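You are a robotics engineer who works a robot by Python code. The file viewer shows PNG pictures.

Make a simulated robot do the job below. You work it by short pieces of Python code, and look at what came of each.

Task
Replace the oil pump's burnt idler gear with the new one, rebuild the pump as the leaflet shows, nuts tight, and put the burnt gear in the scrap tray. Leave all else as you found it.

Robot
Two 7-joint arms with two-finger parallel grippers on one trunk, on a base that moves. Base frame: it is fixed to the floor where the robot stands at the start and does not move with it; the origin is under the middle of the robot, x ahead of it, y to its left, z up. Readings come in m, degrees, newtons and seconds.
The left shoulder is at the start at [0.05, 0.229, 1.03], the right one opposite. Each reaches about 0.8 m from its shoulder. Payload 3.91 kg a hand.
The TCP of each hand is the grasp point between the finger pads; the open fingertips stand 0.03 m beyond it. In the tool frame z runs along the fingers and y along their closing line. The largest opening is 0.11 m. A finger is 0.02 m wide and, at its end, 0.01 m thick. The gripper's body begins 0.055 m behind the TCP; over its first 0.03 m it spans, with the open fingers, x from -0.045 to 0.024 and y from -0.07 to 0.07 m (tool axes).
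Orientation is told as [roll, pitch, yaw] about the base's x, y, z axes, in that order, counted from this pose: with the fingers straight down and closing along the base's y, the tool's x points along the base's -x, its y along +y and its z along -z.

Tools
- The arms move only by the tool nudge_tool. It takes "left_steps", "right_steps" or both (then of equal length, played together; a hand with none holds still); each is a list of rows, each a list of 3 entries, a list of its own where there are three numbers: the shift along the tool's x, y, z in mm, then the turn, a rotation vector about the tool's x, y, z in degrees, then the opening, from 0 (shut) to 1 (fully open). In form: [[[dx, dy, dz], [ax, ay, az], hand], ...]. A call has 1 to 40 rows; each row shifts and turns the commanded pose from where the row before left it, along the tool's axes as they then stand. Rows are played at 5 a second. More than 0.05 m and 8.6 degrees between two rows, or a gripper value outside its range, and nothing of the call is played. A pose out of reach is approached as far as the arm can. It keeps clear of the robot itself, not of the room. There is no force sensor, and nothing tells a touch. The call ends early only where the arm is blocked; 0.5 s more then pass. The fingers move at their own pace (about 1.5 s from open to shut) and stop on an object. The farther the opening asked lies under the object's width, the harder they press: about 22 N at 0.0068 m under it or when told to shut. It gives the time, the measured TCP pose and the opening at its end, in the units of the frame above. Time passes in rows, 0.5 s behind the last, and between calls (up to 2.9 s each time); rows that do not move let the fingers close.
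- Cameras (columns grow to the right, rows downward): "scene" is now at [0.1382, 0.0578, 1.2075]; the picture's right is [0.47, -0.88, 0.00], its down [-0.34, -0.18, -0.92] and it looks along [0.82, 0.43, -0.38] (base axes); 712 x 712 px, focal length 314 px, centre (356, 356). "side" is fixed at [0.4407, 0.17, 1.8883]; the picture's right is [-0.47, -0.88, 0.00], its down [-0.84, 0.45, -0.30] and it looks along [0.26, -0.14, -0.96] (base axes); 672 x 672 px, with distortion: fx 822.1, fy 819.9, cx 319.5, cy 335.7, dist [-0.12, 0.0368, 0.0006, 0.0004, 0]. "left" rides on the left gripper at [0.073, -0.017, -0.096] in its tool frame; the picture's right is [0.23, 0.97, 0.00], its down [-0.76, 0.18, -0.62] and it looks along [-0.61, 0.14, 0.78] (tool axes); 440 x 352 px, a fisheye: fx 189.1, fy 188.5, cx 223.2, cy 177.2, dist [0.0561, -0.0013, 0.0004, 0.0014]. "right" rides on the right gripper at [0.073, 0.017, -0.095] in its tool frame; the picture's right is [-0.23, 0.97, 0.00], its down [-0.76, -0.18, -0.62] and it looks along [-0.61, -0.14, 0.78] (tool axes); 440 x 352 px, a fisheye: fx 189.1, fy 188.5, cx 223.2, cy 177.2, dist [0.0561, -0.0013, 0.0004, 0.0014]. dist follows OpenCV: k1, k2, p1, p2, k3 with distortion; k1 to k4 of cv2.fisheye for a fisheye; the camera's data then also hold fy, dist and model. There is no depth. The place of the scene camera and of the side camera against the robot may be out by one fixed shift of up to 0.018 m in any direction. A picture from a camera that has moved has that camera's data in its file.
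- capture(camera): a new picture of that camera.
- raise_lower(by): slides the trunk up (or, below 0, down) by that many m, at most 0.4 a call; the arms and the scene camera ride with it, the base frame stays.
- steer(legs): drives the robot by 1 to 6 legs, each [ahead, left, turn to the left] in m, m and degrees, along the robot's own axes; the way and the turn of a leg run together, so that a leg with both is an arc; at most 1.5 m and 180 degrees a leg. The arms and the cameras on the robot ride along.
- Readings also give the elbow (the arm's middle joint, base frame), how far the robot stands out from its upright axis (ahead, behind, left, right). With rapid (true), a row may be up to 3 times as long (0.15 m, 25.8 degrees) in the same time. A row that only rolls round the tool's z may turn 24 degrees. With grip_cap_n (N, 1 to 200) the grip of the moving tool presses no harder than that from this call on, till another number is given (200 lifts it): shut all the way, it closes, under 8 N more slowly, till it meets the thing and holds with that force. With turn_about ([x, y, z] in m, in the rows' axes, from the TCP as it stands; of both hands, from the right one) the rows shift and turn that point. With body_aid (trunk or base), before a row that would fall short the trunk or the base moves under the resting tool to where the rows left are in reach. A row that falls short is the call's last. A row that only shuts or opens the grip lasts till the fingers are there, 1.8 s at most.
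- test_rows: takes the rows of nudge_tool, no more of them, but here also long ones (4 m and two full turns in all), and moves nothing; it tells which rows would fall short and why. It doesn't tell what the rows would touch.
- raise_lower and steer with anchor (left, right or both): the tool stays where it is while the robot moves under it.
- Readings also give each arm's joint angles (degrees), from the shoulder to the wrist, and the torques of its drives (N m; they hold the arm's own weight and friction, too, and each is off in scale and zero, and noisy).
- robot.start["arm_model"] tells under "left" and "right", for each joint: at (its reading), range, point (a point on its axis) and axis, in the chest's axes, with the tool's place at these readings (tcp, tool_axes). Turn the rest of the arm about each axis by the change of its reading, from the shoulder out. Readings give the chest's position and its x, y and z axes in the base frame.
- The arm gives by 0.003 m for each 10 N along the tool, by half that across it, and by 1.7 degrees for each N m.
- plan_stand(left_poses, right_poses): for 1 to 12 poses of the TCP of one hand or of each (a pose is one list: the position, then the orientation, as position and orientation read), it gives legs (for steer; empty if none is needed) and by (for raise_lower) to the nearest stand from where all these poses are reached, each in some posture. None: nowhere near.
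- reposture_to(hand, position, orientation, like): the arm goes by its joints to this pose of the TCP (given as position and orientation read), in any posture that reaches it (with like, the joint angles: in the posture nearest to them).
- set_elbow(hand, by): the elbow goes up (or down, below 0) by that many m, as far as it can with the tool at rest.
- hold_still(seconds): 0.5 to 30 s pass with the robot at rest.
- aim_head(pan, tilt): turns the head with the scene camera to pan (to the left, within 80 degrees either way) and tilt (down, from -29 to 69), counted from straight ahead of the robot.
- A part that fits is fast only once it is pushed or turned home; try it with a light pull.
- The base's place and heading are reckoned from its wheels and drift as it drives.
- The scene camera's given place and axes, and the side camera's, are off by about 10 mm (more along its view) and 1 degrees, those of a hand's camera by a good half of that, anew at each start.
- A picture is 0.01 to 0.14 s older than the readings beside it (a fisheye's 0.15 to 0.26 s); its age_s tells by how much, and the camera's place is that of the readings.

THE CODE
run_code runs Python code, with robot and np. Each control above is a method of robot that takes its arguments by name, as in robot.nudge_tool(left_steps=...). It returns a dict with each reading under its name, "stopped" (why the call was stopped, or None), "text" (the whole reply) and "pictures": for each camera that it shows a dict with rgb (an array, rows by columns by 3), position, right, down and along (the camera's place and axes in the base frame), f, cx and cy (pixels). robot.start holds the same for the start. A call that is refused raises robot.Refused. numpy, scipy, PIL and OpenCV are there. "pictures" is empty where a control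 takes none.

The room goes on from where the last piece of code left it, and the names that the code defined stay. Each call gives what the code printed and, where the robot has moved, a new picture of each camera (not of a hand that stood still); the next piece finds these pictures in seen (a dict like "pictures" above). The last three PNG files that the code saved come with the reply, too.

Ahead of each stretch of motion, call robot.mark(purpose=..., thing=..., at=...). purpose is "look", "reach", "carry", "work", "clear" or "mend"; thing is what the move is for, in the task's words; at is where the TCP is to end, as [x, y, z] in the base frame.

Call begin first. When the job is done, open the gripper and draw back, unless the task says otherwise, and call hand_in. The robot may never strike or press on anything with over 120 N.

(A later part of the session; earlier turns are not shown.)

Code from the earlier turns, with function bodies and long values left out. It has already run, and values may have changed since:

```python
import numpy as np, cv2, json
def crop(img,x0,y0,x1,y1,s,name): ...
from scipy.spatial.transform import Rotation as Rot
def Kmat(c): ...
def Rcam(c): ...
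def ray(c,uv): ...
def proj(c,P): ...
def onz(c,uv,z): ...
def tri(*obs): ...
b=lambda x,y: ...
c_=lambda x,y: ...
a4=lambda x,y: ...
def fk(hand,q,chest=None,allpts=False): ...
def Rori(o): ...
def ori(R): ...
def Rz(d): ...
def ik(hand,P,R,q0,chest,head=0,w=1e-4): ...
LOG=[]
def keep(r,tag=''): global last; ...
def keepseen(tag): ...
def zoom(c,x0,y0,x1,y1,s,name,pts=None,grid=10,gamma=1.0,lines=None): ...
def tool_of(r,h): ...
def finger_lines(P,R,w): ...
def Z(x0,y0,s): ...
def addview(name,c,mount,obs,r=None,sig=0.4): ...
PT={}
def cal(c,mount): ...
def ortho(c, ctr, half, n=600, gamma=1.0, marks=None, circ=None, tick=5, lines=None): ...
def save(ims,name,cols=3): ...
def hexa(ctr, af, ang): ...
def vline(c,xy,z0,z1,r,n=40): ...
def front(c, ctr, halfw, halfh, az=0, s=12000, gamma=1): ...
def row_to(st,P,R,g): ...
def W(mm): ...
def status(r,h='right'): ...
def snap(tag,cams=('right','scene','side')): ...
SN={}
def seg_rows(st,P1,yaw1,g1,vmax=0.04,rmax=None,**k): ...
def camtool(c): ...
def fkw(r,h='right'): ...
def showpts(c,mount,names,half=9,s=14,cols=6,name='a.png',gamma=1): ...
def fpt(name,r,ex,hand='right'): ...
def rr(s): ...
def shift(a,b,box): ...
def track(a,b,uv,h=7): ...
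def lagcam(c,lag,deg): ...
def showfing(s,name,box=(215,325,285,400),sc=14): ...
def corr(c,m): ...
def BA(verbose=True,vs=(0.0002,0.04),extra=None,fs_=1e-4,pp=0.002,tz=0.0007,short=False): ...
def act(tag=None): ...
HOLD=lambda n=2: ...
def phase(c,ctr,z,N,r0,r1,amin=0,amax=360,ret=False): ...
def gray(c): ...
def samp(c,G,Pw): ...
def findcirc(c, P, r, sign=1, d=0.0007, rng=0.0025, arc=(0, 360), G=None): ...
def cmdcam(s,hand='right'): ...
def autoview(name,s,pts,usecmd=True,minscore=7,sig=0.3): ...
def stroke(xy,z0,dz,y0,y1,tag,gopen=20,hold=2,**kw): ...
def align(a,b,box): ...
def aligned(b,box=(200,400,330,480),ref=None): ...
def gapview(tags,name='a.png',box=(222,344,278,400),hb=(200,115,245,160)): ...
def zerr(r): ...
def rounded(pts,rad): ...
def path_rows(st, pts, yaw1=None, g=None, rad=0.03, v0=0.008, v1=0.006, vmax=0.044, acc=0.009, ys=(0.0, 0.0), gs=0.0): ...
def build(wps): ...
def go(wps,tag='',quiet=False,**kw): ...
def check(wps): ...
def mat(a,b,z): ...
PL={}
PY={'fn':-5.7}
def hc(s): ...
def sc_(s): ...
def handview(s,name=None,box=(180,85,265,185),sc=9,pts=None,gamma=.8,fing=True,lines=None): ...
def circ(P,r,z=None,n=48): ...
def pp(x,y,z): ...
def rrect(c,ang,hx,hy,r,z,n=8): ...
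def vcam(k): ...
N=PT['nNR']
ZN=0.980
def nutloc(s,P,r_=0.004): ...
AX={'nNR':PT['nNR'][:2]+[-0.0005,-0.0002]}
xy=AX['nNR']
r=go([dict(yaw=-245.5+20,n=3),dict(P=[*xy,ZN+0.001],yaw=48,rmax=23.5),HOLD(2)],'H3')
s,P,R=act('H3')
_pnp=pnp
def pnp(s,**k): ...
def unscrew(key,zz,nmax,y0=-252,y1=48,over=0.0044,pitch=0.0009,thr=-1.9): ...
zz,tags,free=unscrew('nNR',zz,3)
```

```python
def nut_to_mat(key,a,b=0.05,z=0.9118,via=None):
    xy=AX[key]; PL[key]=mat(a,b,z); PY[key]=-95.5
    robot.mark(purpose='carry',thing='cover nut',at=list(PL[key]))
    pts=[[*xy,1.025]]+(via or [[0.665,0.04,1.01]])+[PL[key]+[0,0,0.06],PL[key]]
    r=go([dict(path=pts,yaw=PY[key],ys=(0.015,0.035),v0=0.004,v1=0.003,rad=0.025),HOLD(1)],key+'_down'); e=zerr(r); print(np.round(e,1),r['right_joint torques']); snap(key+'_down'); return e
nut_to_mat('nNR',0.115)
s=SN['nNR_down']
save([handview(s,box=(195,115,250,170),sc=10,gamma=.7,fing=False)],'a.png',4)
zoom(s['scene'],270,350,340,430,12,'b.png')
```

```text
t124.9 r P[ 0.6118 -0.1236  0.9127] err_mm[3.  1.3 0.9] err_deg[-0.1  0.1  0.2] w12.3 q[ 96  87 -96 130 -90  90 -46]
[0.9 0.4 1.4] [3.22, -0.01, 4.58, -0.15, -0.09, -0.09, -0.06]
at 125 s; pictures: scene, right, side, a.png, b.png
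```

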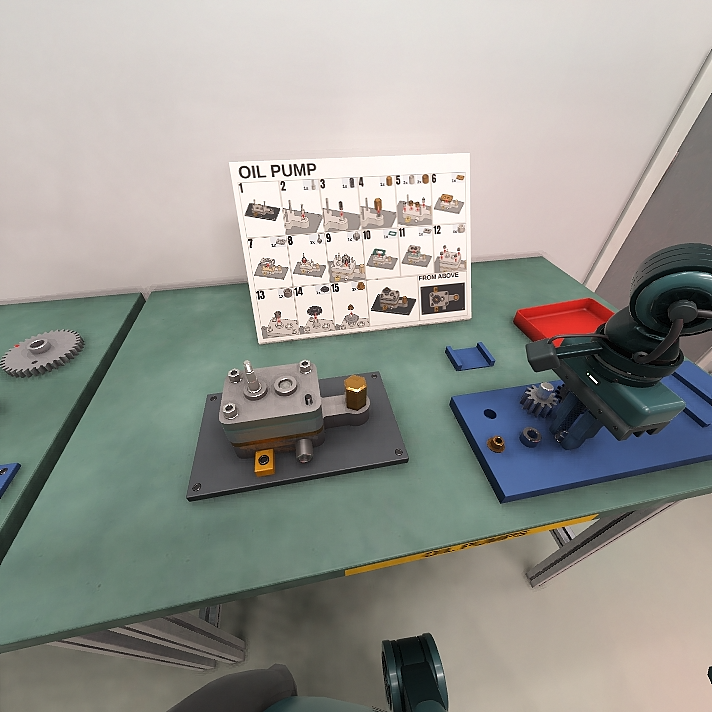

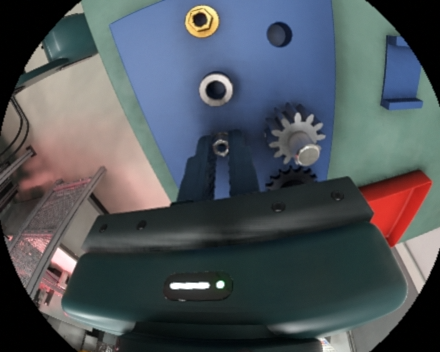

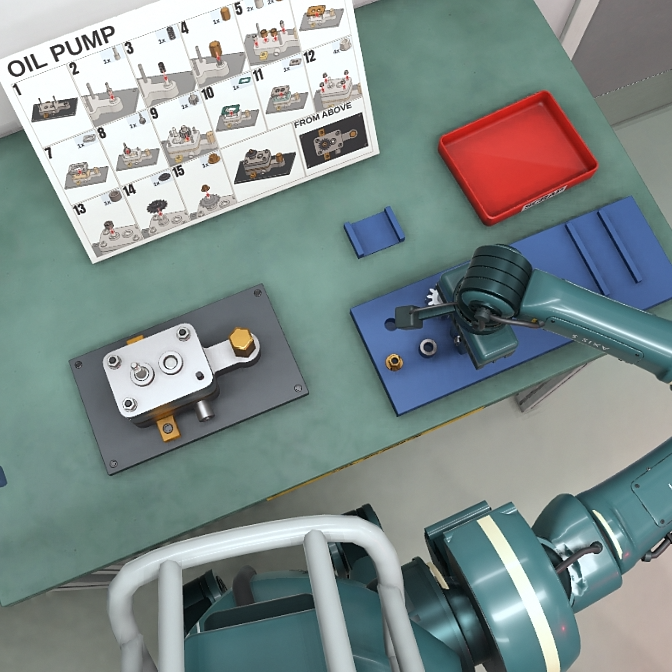

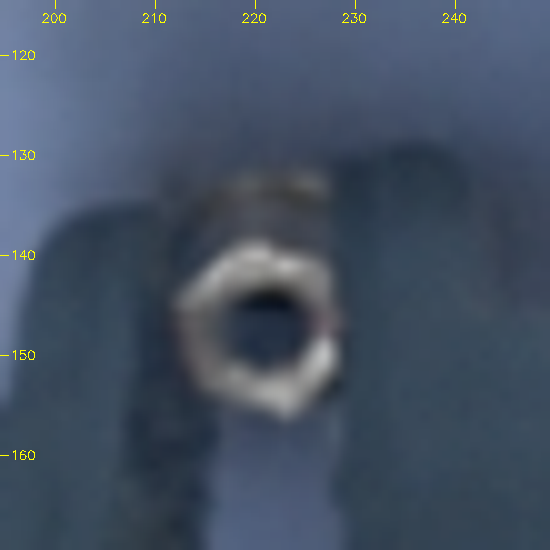

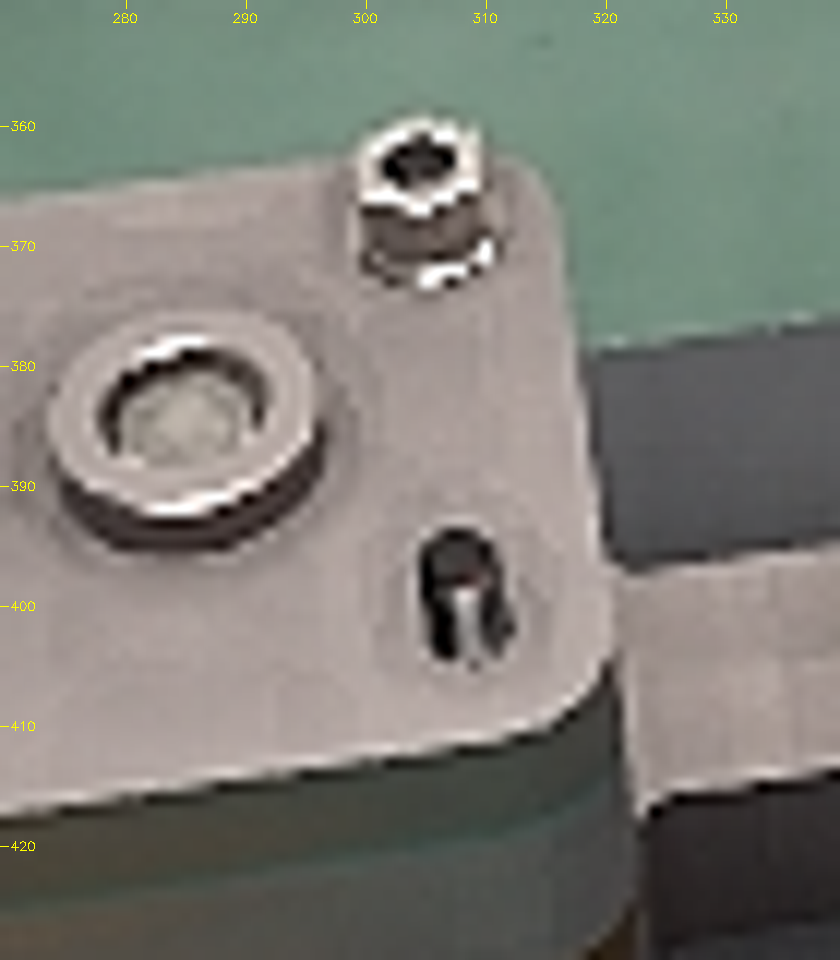

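```python
def release(key,thing,dz=0.0017,w0=13.5,w1=22):
    PL[key][2]+=dz
    robot.mark(purpose='clear',thing=thing,at=[PL[key][0],PL[key][1],0.97])
    r=go([dict(P=PL[key],g=W(w0),n=1),dict(g=W(w1),n=1),HOLD(1)],key+'_rel',quiet=True); snap(key+'_rel')
def to_nut(frm,key,via):
    N=PT[key]; robot.mark(purpose='reach',thing='cover nut',at=[N[0],N[1],ZN])
    wp=[dict(path=[PL[frm]+[0,0,0.075]]+via+[[N[0],N[1],1.0]],yaw=-245.5,ys=(0.02,0.04),g=W(20),gs=0.05,rad=0.025),HOLD(2)]
    r=go(wp,key+'_over'); s=snap(key+'_over'); pnp(s); q=nutloc(s,N)
    return s,q
release('nNR','cover nut')
N=PT['nFL']
s,q=to_nut('nNR','nFL',[[0.70,0.09,1.04],[N[0],N[1],1.055]])
handview(s,'a.png',box=(185,105,260,170),sc=12,fing=False,pts=[N],lines=[hexa(N,0.013,84.5)],gamma=1.0)
```

```text
t130.5 r P[0.7742 0.2678 0.9989] err_mm[ 0.6 -0.4 -1.1] err_deg[ 0.2 -0.  -0. ] w19.5 q[ 111    3 -101   78  -68   85  133]
   pnp ['nNL', 'nFR'] [ 1.03 -0.78  1.7 ] rms 0.03
   seen-expected [-0.68  0.47] score 10.8
at 131 s; pictures: scene, right, side, a.png
```

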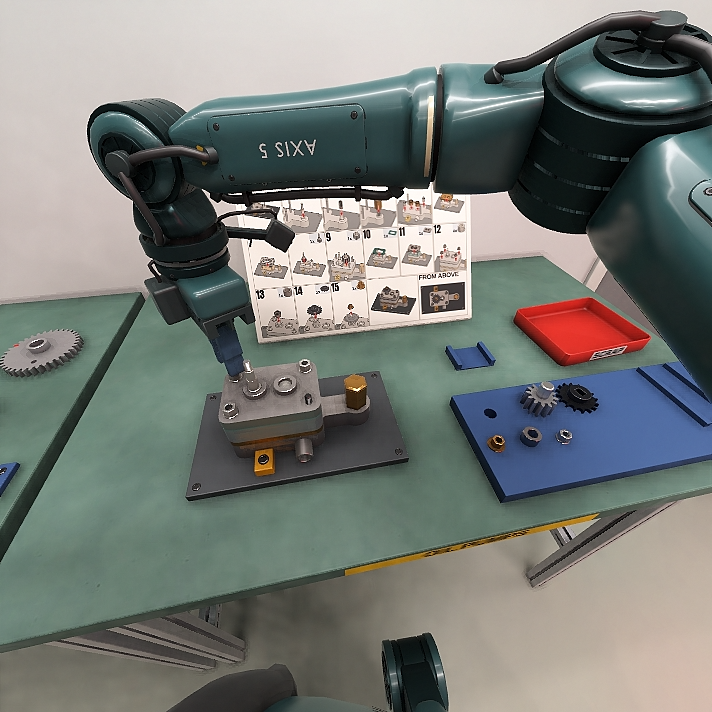

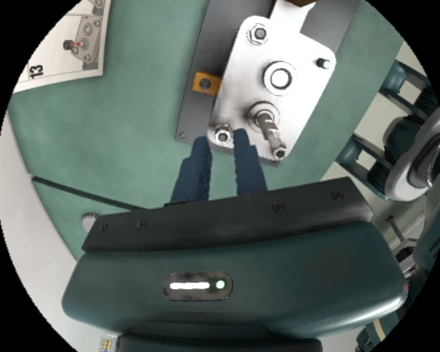

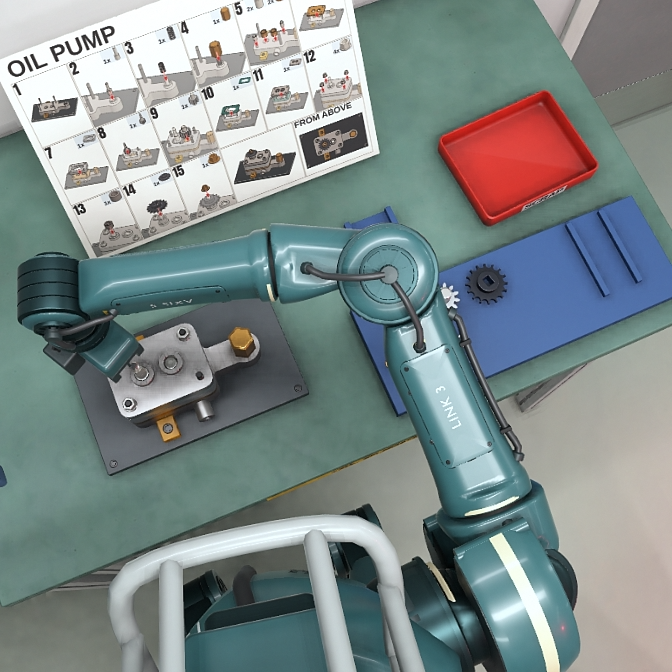

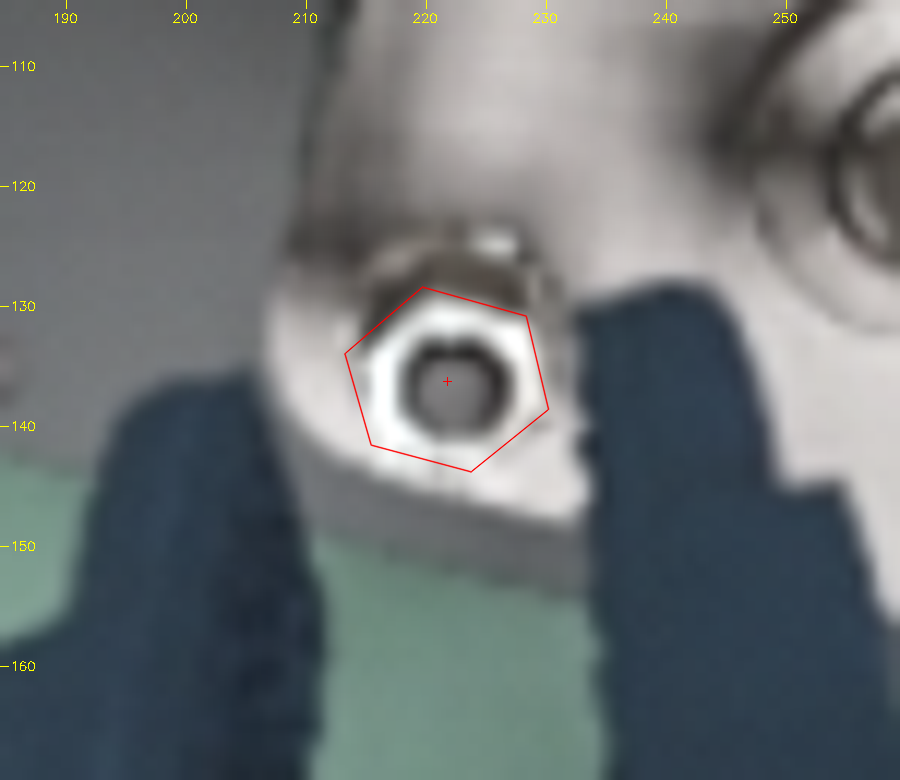

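```python
def stroke(xy,z0,dz,y0,y1,tag,gopen=19,hold=2,**kw):
    return go([dict(g=W(gopen),n=1),dict(P=[xy[0],xy[1],z0],yaw=y0,rmax=23.5),HOLD(1),dict(g=0,n=1),dict(P=[xy[0],xy[1],z0+dz],yaw=y1,rmax=23.5)]+([HOLD(hold)] if hold else []),tag,**kw)
def first(key,q,y1):
    AX[key]=PT[key][:2]+0.6*(q-PT[key])[:2]; xy=AX[key]
    r=go([dict(P=[*xy,ZN],n=4),dict(g=0,n=1)],key+'_grip'); snap(key+'_grip')
    assert 0.0115<r['right_gripper_width']<0.0135
    robot.mark(purpose='work',thing='cover nut',at=[*xy,ZN+0.008])
    r=go([dict(yaw=-245.5+20,n=3),dict(P=[*xy,ZN+0.001],yaw=y1,rmax=23.5)],key+'_s1'); snap(key+'_s1'); print(zerr(r),r['right_joint torques'])
    assert 0.0115<r['right_gripper_width']<0.0135 and not r['stopped']
first('nFL',q,42)
zz,tags,free=unscrew('nFL',ZN,1,y0=-258,y1=42,over=0.0012,thr=9)
save([handview(SN[t],box=(195,115,250,170),sc=7,gamma=.7,fing=False) for t in['nFL_grip','nFL_s1']+tags],'a.png',4)
zoom(SN[tags[-1]]['scene'],200,325,290,410,10,'b.png')
```

```text
t132.1 r P[0.7742 0.2699 0.9806] err_mm[1.  1.4 0.6] err_deg[ 0.2 -0.   0.1] w12.4 q[ 109    3 -102   79  -69   83  134]
t135.7 r P[0.7741 0.2695 0.9805] err_mm[ 0.9  1.  -0.5] err_deg[-0.1  0.3  0.3] w12.3 q[  97    3  -86   79  -84   96 -151]
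[-0.5     0.2787 -1.916 ] [10.31, 0.72, 5.96, -0.44, -0.07, 0.14, -0.03]
nFL_u0 z0 0.9809 [-1.1 -1.1  0.3] w12.3 [9.73, 0.98, 6.01, -0.04, -0.05, 0.13, -0.03] [  96.    4.  -85.   79.  -85.   96. -151.]
at 143 s; pictures: scene, right, side, a.png, b.png
```

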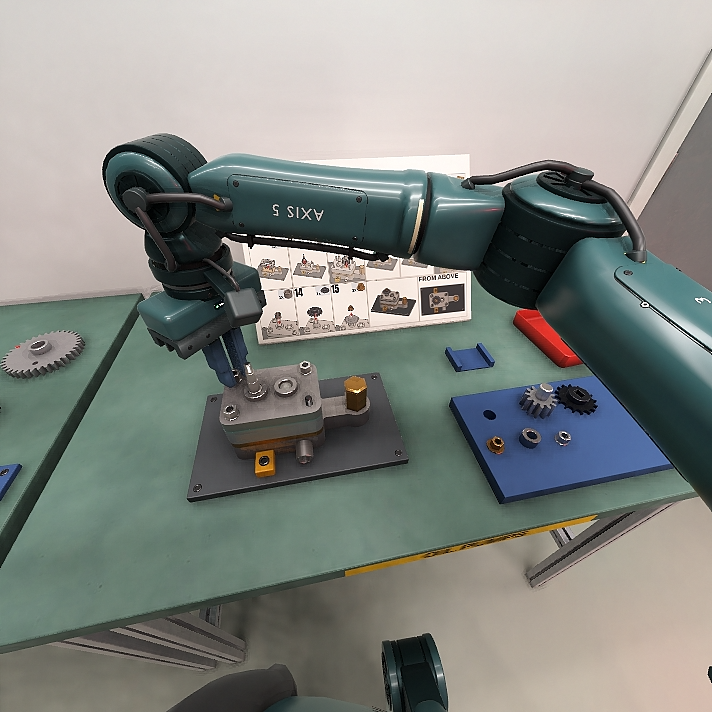

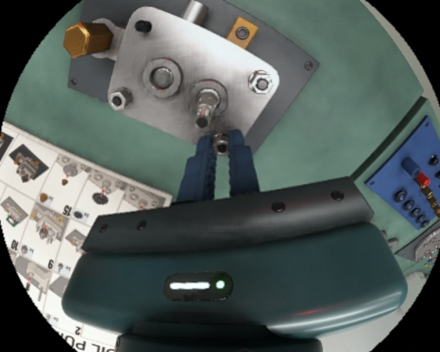

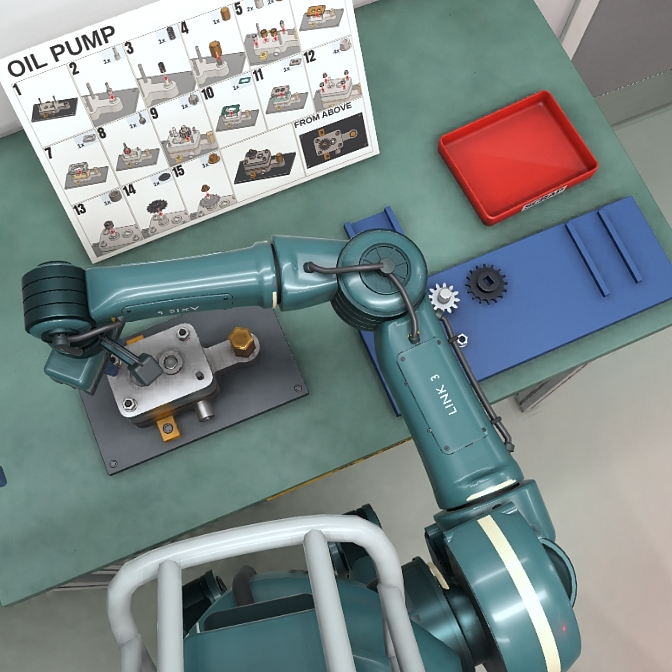

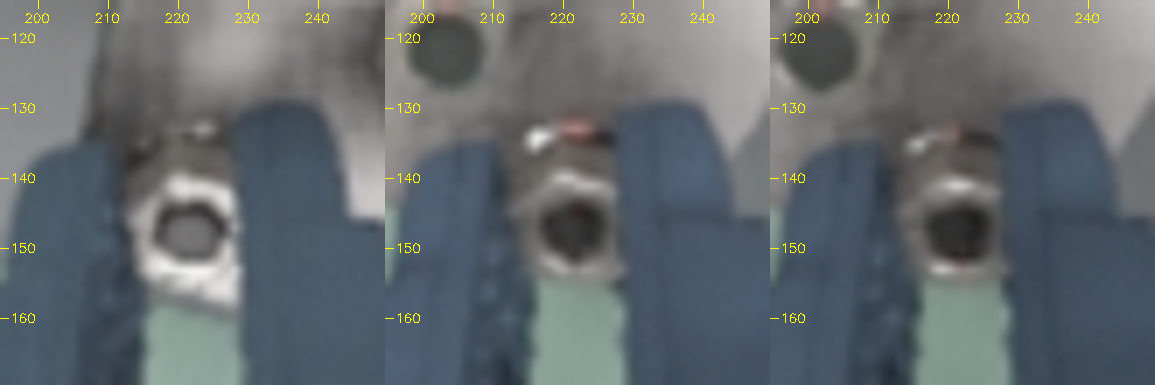

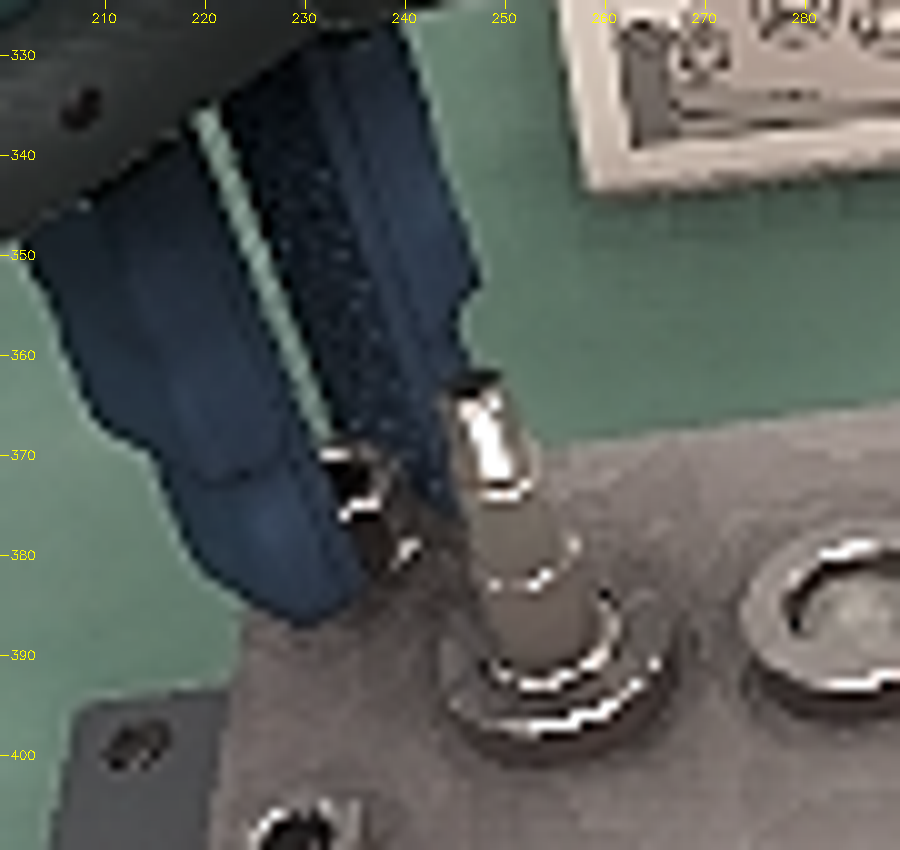

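```python
zz,tags,free=unscrew('nFL',zz,2,y0=-258,y1=42,over=0.0012,thr=9)
zz,tags,free=unscrew('nFL',zz,2,y0=-258,y1=42)
print(free)
save([handview(SN[t],box=(195,115,250,170),sc=7,gamma=.7,fing=False) for t in['nFL_u2']+tags],'a.png',4)
```

```text
nFL_u1 z0 0.9818 [-0.4 -1.1 -1.7] w12.3 [10.81, 1.89, 6.52, -0.2, 0.0, 0.45, -0.05] [  96.    3.  -85.   79.  -85.   96. -151.]
nFL_u2 z0 0.9827 [ 0.7 -0.4  0.3] w12.3 [10.01, 0.5, 5.81, -0.3, -0.01, 0.08, -0.07] [  96.    3.  -85.   78.  -85.   97. -151.]
nFL_u3 z0 0.9836 [0.6 1.6 0.6] w12.3 [10.47, 0.58, 5.71, -0.09, 0.05, 0.11, -0.03] [  97.    3.  -85.   78.  -84.   97. -151.]
True
at 165 s; pictures: scene, right, side, a.png
```

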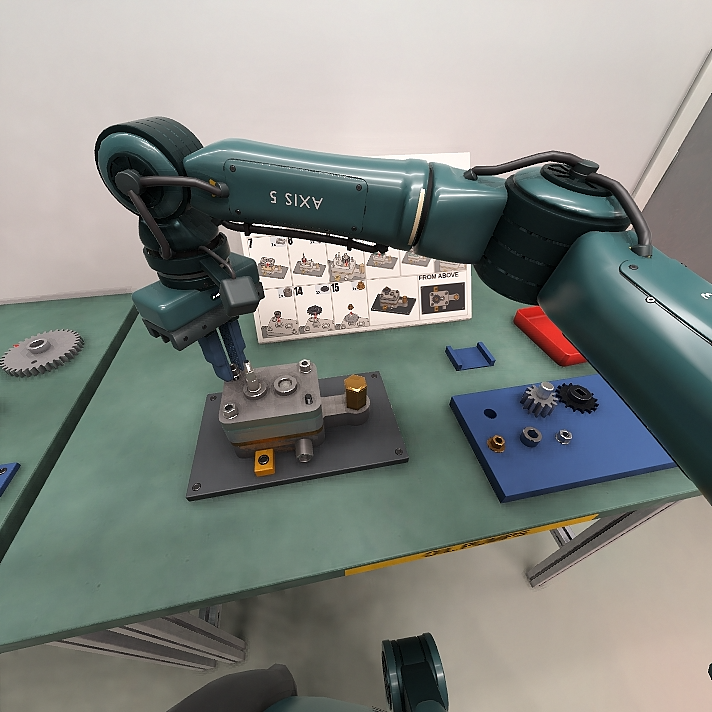

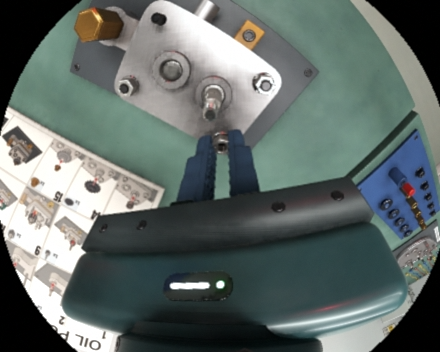

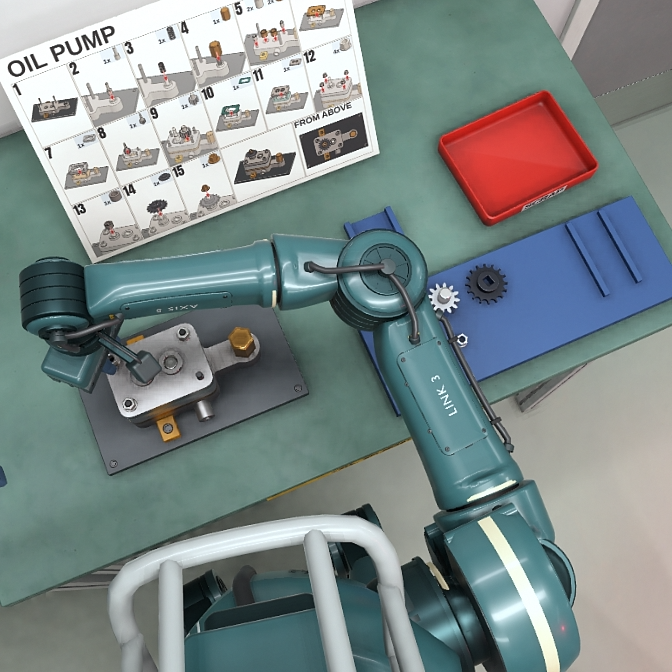

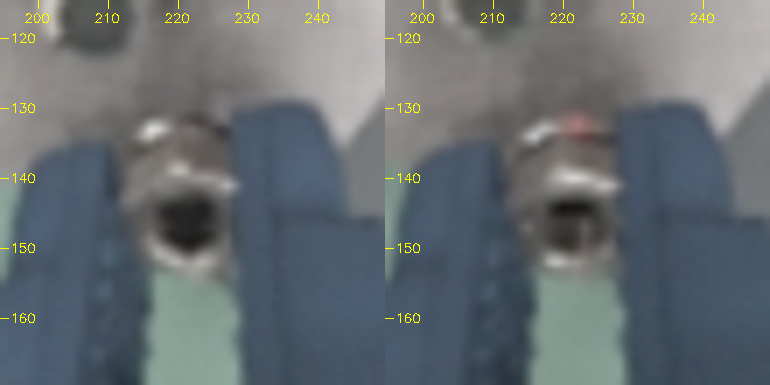

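```python
def nut_to_mat(key,a,b=0.05,z=0.9128,via=None,zup=1.025):
    xy=AX[key]; PL[key]=mat(a,b,z); PY[key]=-95.5
    robot.mark(purpose='carry',thing='cover nut',at=list(PL[key]))
    pts=[[*xy,zup]]+(via or [[0.665,0.04,1.01]])+[PL[key]+[0,0,0.06],PL[key]]
    r=go([dict(path=pts,yaw=PY[key],ys=(0.015,0.035),v0=0.004,v1=0.003,rad=0.02),HOLD(1)],key+'_down'); e=zerr(r); print(np.round(e,1),r['right_joint torques']); snap(key+'_down'); return e
e=nut_to_mat('nFL',0.147,via=[[0.72,0.14,1.05]],zup=1.06)
assert e.mean()>-1.0 and last['right_gripper_width']>0.0115
release('nFL','cover nut',dz=float(np.clip(e.mean()+1.0,0,2.5))/1000)
N=PT['nNL']
s,q=to_nut('nFL','nNL',[[0.66,0.09,1.04],[N[0],N[1],1.055]])
save([handview(s,box=(195,110,250,165),sc=10,fing=False,pts=[N],lines=[hexa(N,0.013,84.5)],gamma=1.0),handview(SN['nFL_rel'],box=(195,110,250,165),sc=10,fing=False)],'a.png')
```

```text
t169.6 r P[ 0.6064 -0.1576  0.913 ] err_mm[ 0.6 -0.9  0.2] err_deg[ 0.1 -0.   0.2] w12.3 q[ 96  92 -96 127 -90  90 -54]
[ 0.2 -0.6  0.3] [3.18, -0.41, 4.57, 0.07, 0.04, -0.07, -0.07]
t175.2 r P[0.7187 0.2731 0.9993] err_mm[ 0.5 -0.6 -0.7] err_deg[ 0.3  0.  -0. ] w19.9 q[ 115    5 -101   91  -65   81  143]
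   pnp ['nNR', 'nFL', 'nFR'] [ 0.39 -1.18  2.2 ] rms 0.27
   seen-expected [-0.52  0.32] score 9.7
at 175 s; pictures: scene, right, side, a.png
```

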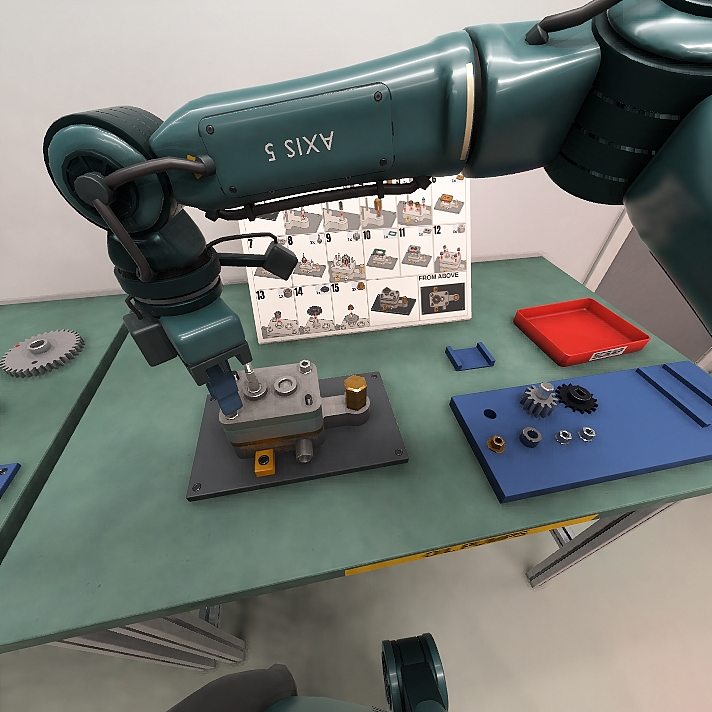

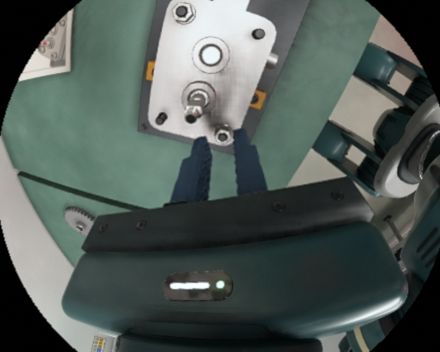

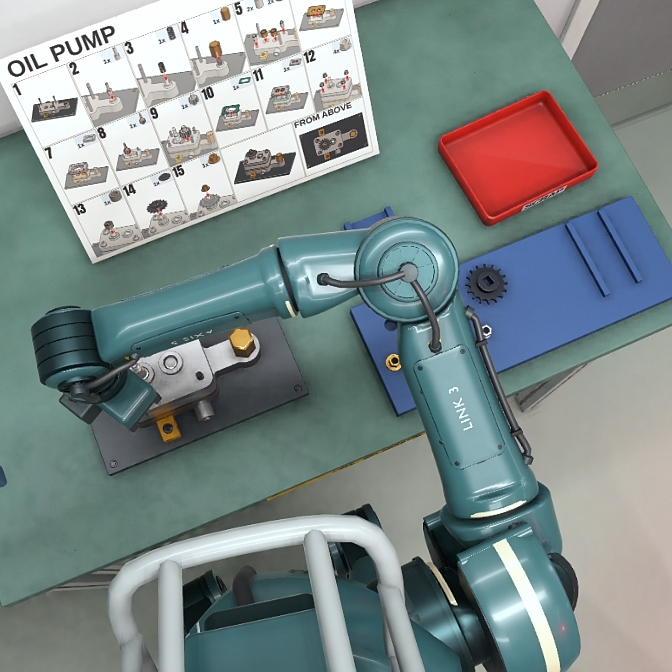

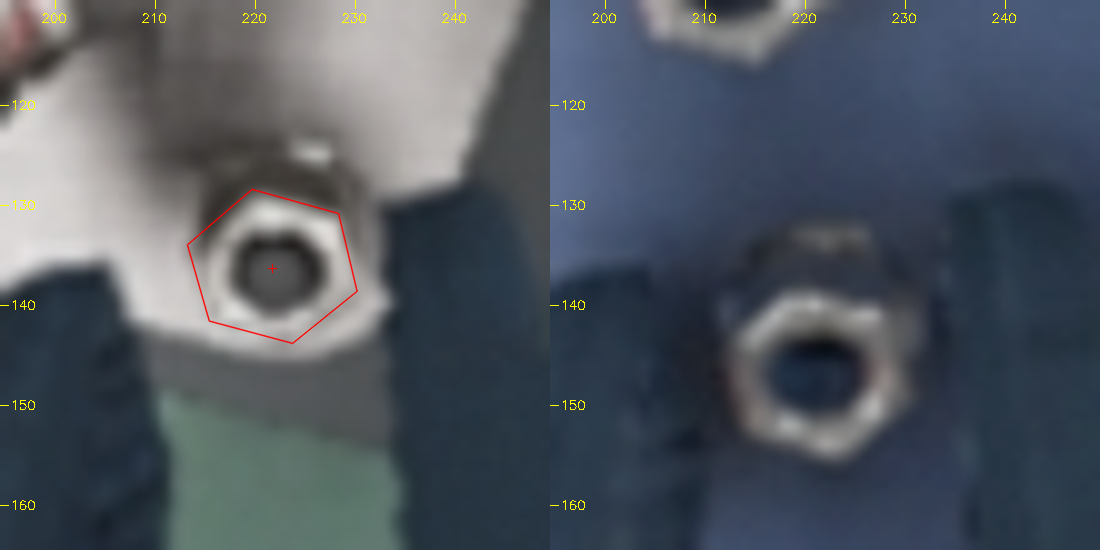

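```python
first('nNL',q,50)
zz,tags,free=unscrew('nNL',ZN,3,y0=-250,y1=50,over=0.0012,thr=9)
assert len(tags)==3
zz,tags,free=unscrew('nNL',zz,2,y0=-250,y1=50)
print(free)
save([handview(SN[t],box=(195,115,250,170),sc=7,gamma=.7,fing=False) for t in['nNL_s1','nNL_u2']+tags],'a.png',4)
```

```text
t176.8 r P[0.7188 0.2732 0.9797] err_mm[ 0.9 -0.7 -0.3] err_deg[ 0.3  0.1 -0. ] w12.2 q[ 113    5 -103   92  -67   79  143]
t180.4 r P[0.7186 0.2729 0.9813] err_mm[ 0.7 -1.   0.3] err_deg[-0.2  0.4  0.3] w12.1 q[  96    5  -84   91  -83   97 -148]
[ 0.3    -0.6482  0.3737] [10.32, 1.48, 6.4, -1.47, -0.86, -0.26, -0.01]
nNL_u0 z0 0.9809 [-0.7 -0.6  0. ] w12.1 [10.2, 1.41, 6.79, -1.23, -0.53, -0.13, -0.07] [  96.    5.  -84.   91.  -83.   97. -148.]
nNL_u1 z0 0.9818 [1.1 1.6 0.9] w12.1 [10.18, 0.92, 5.81, -1.3, -0.44, -0.2, -0.04] [  96.    5.  -83.   92.  -84.   97. -148.]
nNL_u2 z0 0.9827 [ 1.2 -0.   1.1] w12.1 [9.5, 2.25, 6.55, -0.63, -0.59, 0.04, -0.03] [  96.    6.  -83.   92.  -84.   97. -148.]
nNL_u3 z0 0.9836 [1.8 2.  2.2] w12.1 [10.08, 2.0, 5.76, -1.27, -0.41, 0.26, -0.04] [  96.    5.  -82.   91.  -84.   98. -148.]
True
at 210 s; pictures: scene, right, side, a.png
```

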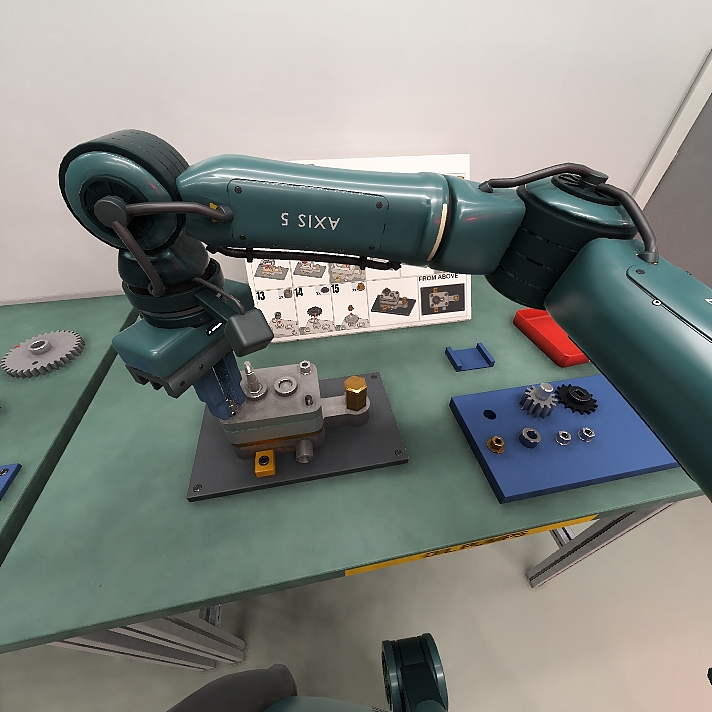

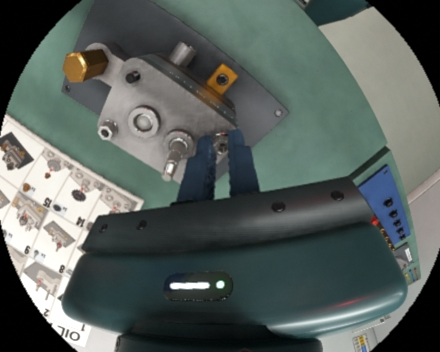

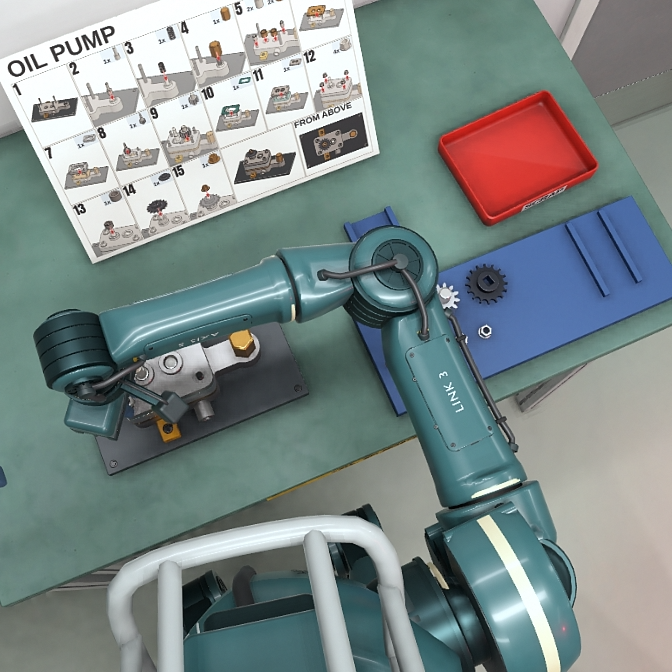

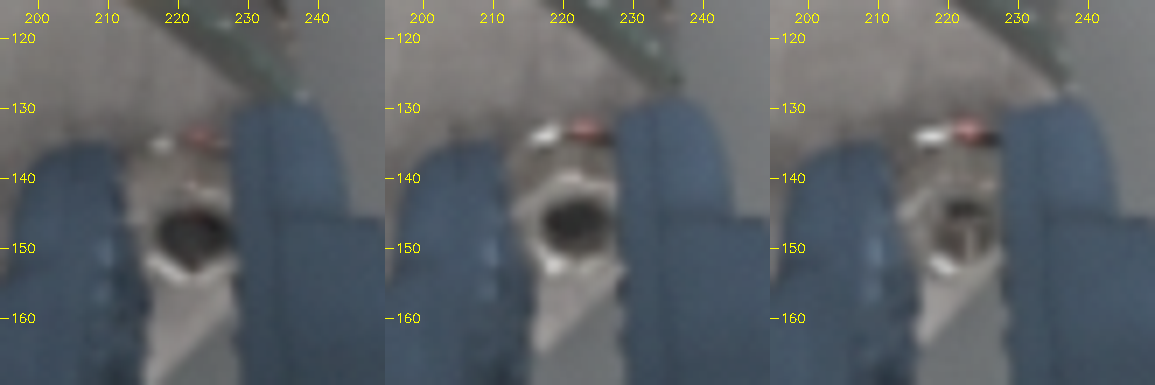

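```python
for tag,r_ in LOG[5:]:
    if 'cmd' not in r_: continue
    st=r_['cmd']; P,R=tool_of(r_,'right'); Pf,Rf=fkw(r_)
    print('%-9s'%tag,'chest',np.round(np.array(r_['chest position'])*1000-[321,248,1100],1),'err',np.round((P-st['P'])*1000,1),'fk',np.round((Pf-st['P'])*1000,1),'tilt(tool)',np.round(np.degrees(Rot.from_matrix(st['R'].T@Rf).as_rotvec()),2),'left',np.round(np.array(r_['left_position'])*1000-[678.8,462,1121.1],1))
```

```text
A2        chest [ 0.   0.  -0.2] err [0.3 1.2 0.4] fk [ 0.9  0.9 -0.6] tilt(tool) [-0.08 -0.13 -0.03] left [-0.1  0.   0.1]
A3        chest [ 0.1  0.  -0.3] err [-1.3  1.2 -0.4] fk [ 0.6  0.7 -1.2] tilt(tool) [ 0.03 -0.09  0.17] left [0.  0.  0.1]
B1        chest [ 0.   0.  -0.3] err [ 0.3 -0.5  0.2] fk [ 0.2  0.5 -0.7] tilt(tool) [-0.09 -0.03  0.  ] left [-0.1  0.   0. ]
B2        chest [ 0.1  0.  -0.3] err [ 0.5 -0.4  0.3] fk [ 0.9  0.6 -0.3] tilt(tool) [-0.01 -0.05  0.05] left [-0.1  0.   0. ]
B3        chest [ 0.1  0.1 -0.3] err [ 0.7 -0.2  0.4] fk [ 0.7  1.  -0.5] tilt(tool) [ 0.12  0.01 -0.  ] left [-0.1  0.1  0. ]
B4        chest [ 0.1  0.1 -0.3] err [1.2 0.6 0.4] fk [ 1.1  0.7 -0.4] tilt(tool) [-0.    0.24  0.13] left [-0.1  0.1  0. ]
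B5        chest [-0.3 -0.5 -0.9] err [ 1.2  0.3 -0.1] fk [ 0.5 -0.6 -0.5] tilt(tool) [-0.25 -0.12 -0.04] left [-0.1  0.   0. ]
C1        chest [-0.7  0.3  0.5] err [ 0.1 -0.8 -0.4] fk [-0.1  0.4 -0.7] tilt(tool) [-0.41 -0.03 -0.16] left [-0.5  0.1  0.1]
C2        chest [-0.3  0.2  0.5] err [-0.  -0.3 -0.9] fk [ 0.4  1.2 -0.6] tilt(tool) [-0.25 -0.19 -0.1 ] left [-0.1  0.   0. ]
C3        chest [-0.6  0.   0.2] err [ 0.4 -0.4 -2.6] fk [ 0.4  0.4 -1. ] tilt(tool) [-0.31 -0.15  0.15] left [0. 0. 0.]
D0        chest [ 0.2 -0.2  0.1] err [ 0.2 -0.8 -3.1] fk [ 0.5  0.1 -2.6] tilt(tool) [-0.16 -0.11 -0.33] left [-0.6  0.2  0.1]
D1        chest [-0.1  0.   0. ] err [0.7 0.1 0.3] fk [ 0.9  0.3 -0. ] tilt(tool) [-0.25 -0.05 -0.08] left [-1.   0.3 -0.1]
E1        chest [ 0.4 -1.6  2.5] err [ 0.2 -0.5  0.5] fk [ 1.  -0.9 -0.4] tilt(tool) [-0.2  -0.13 -0.05] left [-1.1  0.3 -0.1]
E2        chest [ 0.3 -1.6  2.5] err [ 0.5  0.4 -2. ] fk [ 1.9 -0.8 -1.1] tilt(tool) [-0.11 -0.09 -0.17] left [-1.   0.3  0.3]
E3        chest [ 0.  -1.4  2.6] err [0.5 0.4 0.4] fk [ 2.  -1.1  1.2] tilt(tool) [-0.11 -0.23 -0.08] left [-2.2  1.  -0.5]
E4        chest [ 0.4 -1.5  2.4] err [-0.5 -0.8 -0.8] fk [ 0.8 -1.4 -0.3] tilt(tool) [-0.06 -0.21 -0.08] left [-1.9  0.8 -0.5]
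F1        chest [-0.2 -0.6  1.3] err [ 1.7  1.4 -0.5] fk [ 1.6 -0.1  0.8] tilt(tool) [-0.13 -0.28 -0.06] left [-1.9  0.8 -0.5]
F2        chest [-0.1 -0.6  1.3] err [ 1.   0.6 -1. ] fk [ 2.3 -0.4  0.4] tilt(tool) [-0.08 -0.28 -0.02] left [-1.9  0.8 -0.6]
F3        chest [-0.1 -0.6  1.3] err [0.7 0.2 0.6] fk [-0.1  0.5  0.3] tilt(tool) [-0.06 -0.19 -0.14] left [-1.9  0.8 -0.6]
F4        chest [-0.7 -0.1  1.7] err [1.6 0.3 1.2] fk [ 1.5 -0.5  2.4] tilt(tool) [-0.04 -0.24  0.  ] left [-2.5  1.2 -0.6]
F5        chest [-0.3 -0.4  1.5] err [ 2.3 -0.5 -1.9] fk [ 1.8 -0.4 -0.7] tilt(tool) [-0.02 -0.24 -0.  ] left [-2.1  1.  -0.5]
G1        chest [-0.7 -0.7 -1.3] err [ 0.3  0.4 -0.4] fk [ 0.1 -0.3 -1.4] tilt(tool) [-0.   -0.19 -0.01] left [-1.9  0.8 -0.5]
G2        chest [-0.7 -0.7 -1.3] err [ 0.3  0.5 -0.2] fk [ 0.1 -0.3 -1.4] tilt(tool) [-0.   -0.19 -0.01] left [-1.9  0.8 -0.6]
G3        chest [-0.6 -0.8 -1.3] err [-0.2 -1.3 -1.7] fk [ 1.  -0.8 -1.2] tilt(tool) [ 0.02 -0.2  -0.  ] left [-1.9  0.8 -0.6]
G4        chest [0.5 0.3 1.5] err [ 0.8  1.5 -1.7] fk [ 1.4  1.5 -1.6] tilt(tool) [ 0.02 -0.06 -0.06] left [-1.9  0.8 -0.6]
G5        chest [0.5 0.3 1.5] err [ 0.3  1.  -0.9] fk [ 1.9  1.2 -1. ] tilt(tool) [ 0.   -0.11 -0.06] left [-1.9  0.8 -0.6]
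G6        chest [0.5 0.3 1.5] err [ 0.2  1.  -0.9] fk [ 1.5  1.5 -1.1] tilt(tool) [ 0.   -0.11 -0.06] left [-1.9  0.8 -0.6]
H1        chest [-0.2 -0.2  1.1] err [ 0.3 -0.7 -0.6] fk [ 0.9 -0.  -1.4] tilt(tool) [ 0.03 -0.18  0.13] left [-1.9  0.6 -0.5]
H2        chest [-0.3 -0.2  1.1] err [ 1.   0.6 -1.2] fk [ 0.1  0.2 -0.2] tilt(tool) [-0.06 -0.1  -0.07] left [-2.1  0.7 -0.5]
H3        chest [-0.5 -1.3  1.7] err [-0.7 -1.1 -0.9] fk [ 0.8 -0.9 -0.8] tilt(tool) [-0.17  0.15 -0.24] left [-2.3  0.6 -0.4]
nNR_u0    chest [0.  0.5 2.8] err [ 0.5  2.  -2.6] fk [ 0.5  1.5 -3.3] tilt(tool) [-0.21  0.28 -0.24] left [-0.7  1.4 -1. ]
nNR_u1    chest [-0.3  0.4  2.9] err [ 1.1 -0.  -2.9] fk [ 0.3  0.8 -2.6] tilt(tool) [-0.24  0.37 -0.43] left [-1.   1.3 -0.6]
nNR_u2    chest [-0.6 -1.8 -0.9] err [-0.2  1.1 -3. ] fk [-0.7 -1.1 -3.5] tilt(tool) [ 0.09  0.16 -0.52] left [-0.8  1.1 -0.7]
nNR_u3    chest [-0.5 -0.6  1.4] err [ 1.6 -0.2 -1.1] fk [ 0.7  0.3 -0.2] tilt(tool) [ 0.05  0.   -0.05] left [-1.1  1.5 -0.9]
nNR_down  chest [-0.7  0.3  0.9] err [3.  1.3 0.9] fk [3.  1.3 1.4] tilt(tool) [ 0.03 -0.26 -0.12] left [-1.1  1.5 -0.7]
nNR_rel   chest [-0.5  0.3  0.8] err [ 2.9 -0.7 -0.6] fk [2.3 0.9 0.3] tilt(tool) [ 0.05  0.16 -0.22] left [-1.   1.4 -0.7]
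nFL_over  chest [-0.3  0.2 -2.4] err [ 0.6 -0.4 -1.1] fk [ 0.9  0.1 -1.7] tilt(tool) [ 0.16 -0.2  -0.02] left [-1.   1.3 -0.6]
nFL_grip  chest [-0.3  0.3 -2.4] err [1.  1.4 0.6] fk [ 1.   0.8 -0.9] tilt(tool) [ 0.11 -0.19 -0.06] left [-1.   1.4 -0.7]
nFL_s1    chest [-1.7 -0.8 -0.2] err [ 0.9  1.  -0.5] fk [-0.7 -0.3 -1.9] tilt(tool) [-0.17  0.13 -0.28] left [-1.   1.4 -0.7]
nFL_u0    chest [ 0.4 -1.4  3.2] err [ 0.7  0.8 -1.1] fk [ 1.5 -0.9  0.3] tilt(tool) [-0.03 -0.17 -0.16] left [-1.   1.4 -0.7]
nFL_u1    chest [-0.2  0.5 -1.4] err [ 1.   0.4 -0.4] fk [ 0.6  1.5 -1.7] tilt(tool) [-0.14 -0.14 -0.23] left [-0.8  1.7 -0.8]
nFL_u2    chest [ 0.9 -0.4  2.4] err [1.2 0.6 0.7] fk [2.2 0.8 0.3] tilt(tool) [-0.11  0.01 -0.42] left [-1.   1.4 -0.7]
nFL_u3    chest [ 0.3 -1.  -0.9] err [0.1 1.3 0.6] fk [ 1.5 -0.2  0.6] tilt(tool) [-0.15 -0.15  0.06] left [-1.   1.3 -0.8]
nFL_down  chest [-1.4 -0.2  0.6] err [ 0.6 -0.9  0.2] fk [ 0.4 -0.1  0.3] tilt(tool) [-0.11  0.15 -0.14] left [-1.1  1.5 -0.6]
nFL_rel   chest [-1.3 -0.3  0.6] err [ 0.6 -0.9 -0.9] fk [ 0.  -0.  -0.7] tilt(tool) [ 0.04  0.18 -0.15] left [-1.   1.4 -0.7]
nNL_over  chest [-1.4 -0.3  0.1] err [ 0.5 -0.6 -0.7] fk [-0.6 -0.3  0.3] tilt(tool) [ 0.14 -0.26 -0.01] left [-1.1  1.4 -0.6]
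nNL_grip  chest [-1.5 -0.3  0.1] err [ 0.9 -0.7 -0.3] fk [-0.3 -0.6 -0.3] tilt(tool) [-0.01 -0.33 -0.02] left [-1.2  1.3 -0.6]
nNL_s1    chest [-0.8  0.2 -1.8] err [ 0.7 -1.   0.3] fk [-0.4  0.5  0.4] tilt(tool) [-0.23  0.38 -0.3 ] left [-2.   0.   0.1]
nNL_u0    chest [-1.6 -0.2 -0.5] err [-0.3 -0.1 -0.7] fk [-0.9  0.8  0. ] tilt(tool) [-0.18  0.33 -0.37] left [-1.8 -0.1  0.2]
nNL_u1    chest [-0.6  0.   1.7] err [ 0.1 -1.   1.1] fk [-0.4  0.7  0.9] tilt(tool) [-0.21  0.18 -0.16] left [-1.8 -0.1  0.1]
nNL_u2    chest [-0.6  0.3  1.7] err [0.1 0.8 1.2] fk [0.1 0.6 1.1] tilt(tool) [-0.34 -0.07 -0.19] left [-1.8  0.2  0. ]
nNL_u3    chest [-0.5  0.3  1.8] err [ 0.2 -1.4  1.8] fk [0.8 0.3 2.2] tilt(tool) [-0.19  0.03 -0.27] left [-1.7  0.1 -0.1]
at 210 s; pictures: none, as the robot has not moved
```

```python
e=nut_to_mat('nNL',0.179,via=[[0.67,0.12,1.045]],zup=1.055,z=0.9128)
print(e.mean())
save([handview(SN[t],box=(195,110,250,165),sc=9,fing=False) for t in('nNR_down','nFL_down','nNL_down')],'a.png')
```

```text
t214.6 r P[ 0.6041 -0.1867  0.9139] err_mm[1.2 1.9 1.1] err_deg[0.2 0.1 0.1] w12.1 q[ 94  95 -93 124 -90  91 -60]
[1.1 1.1 0.5] [3.01, 0.05, 5.22, 0.56, 0.01, -0.05, 0.08]
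0.8752735363235509
at 215 s; pictures: scene, right, side, a.png
```

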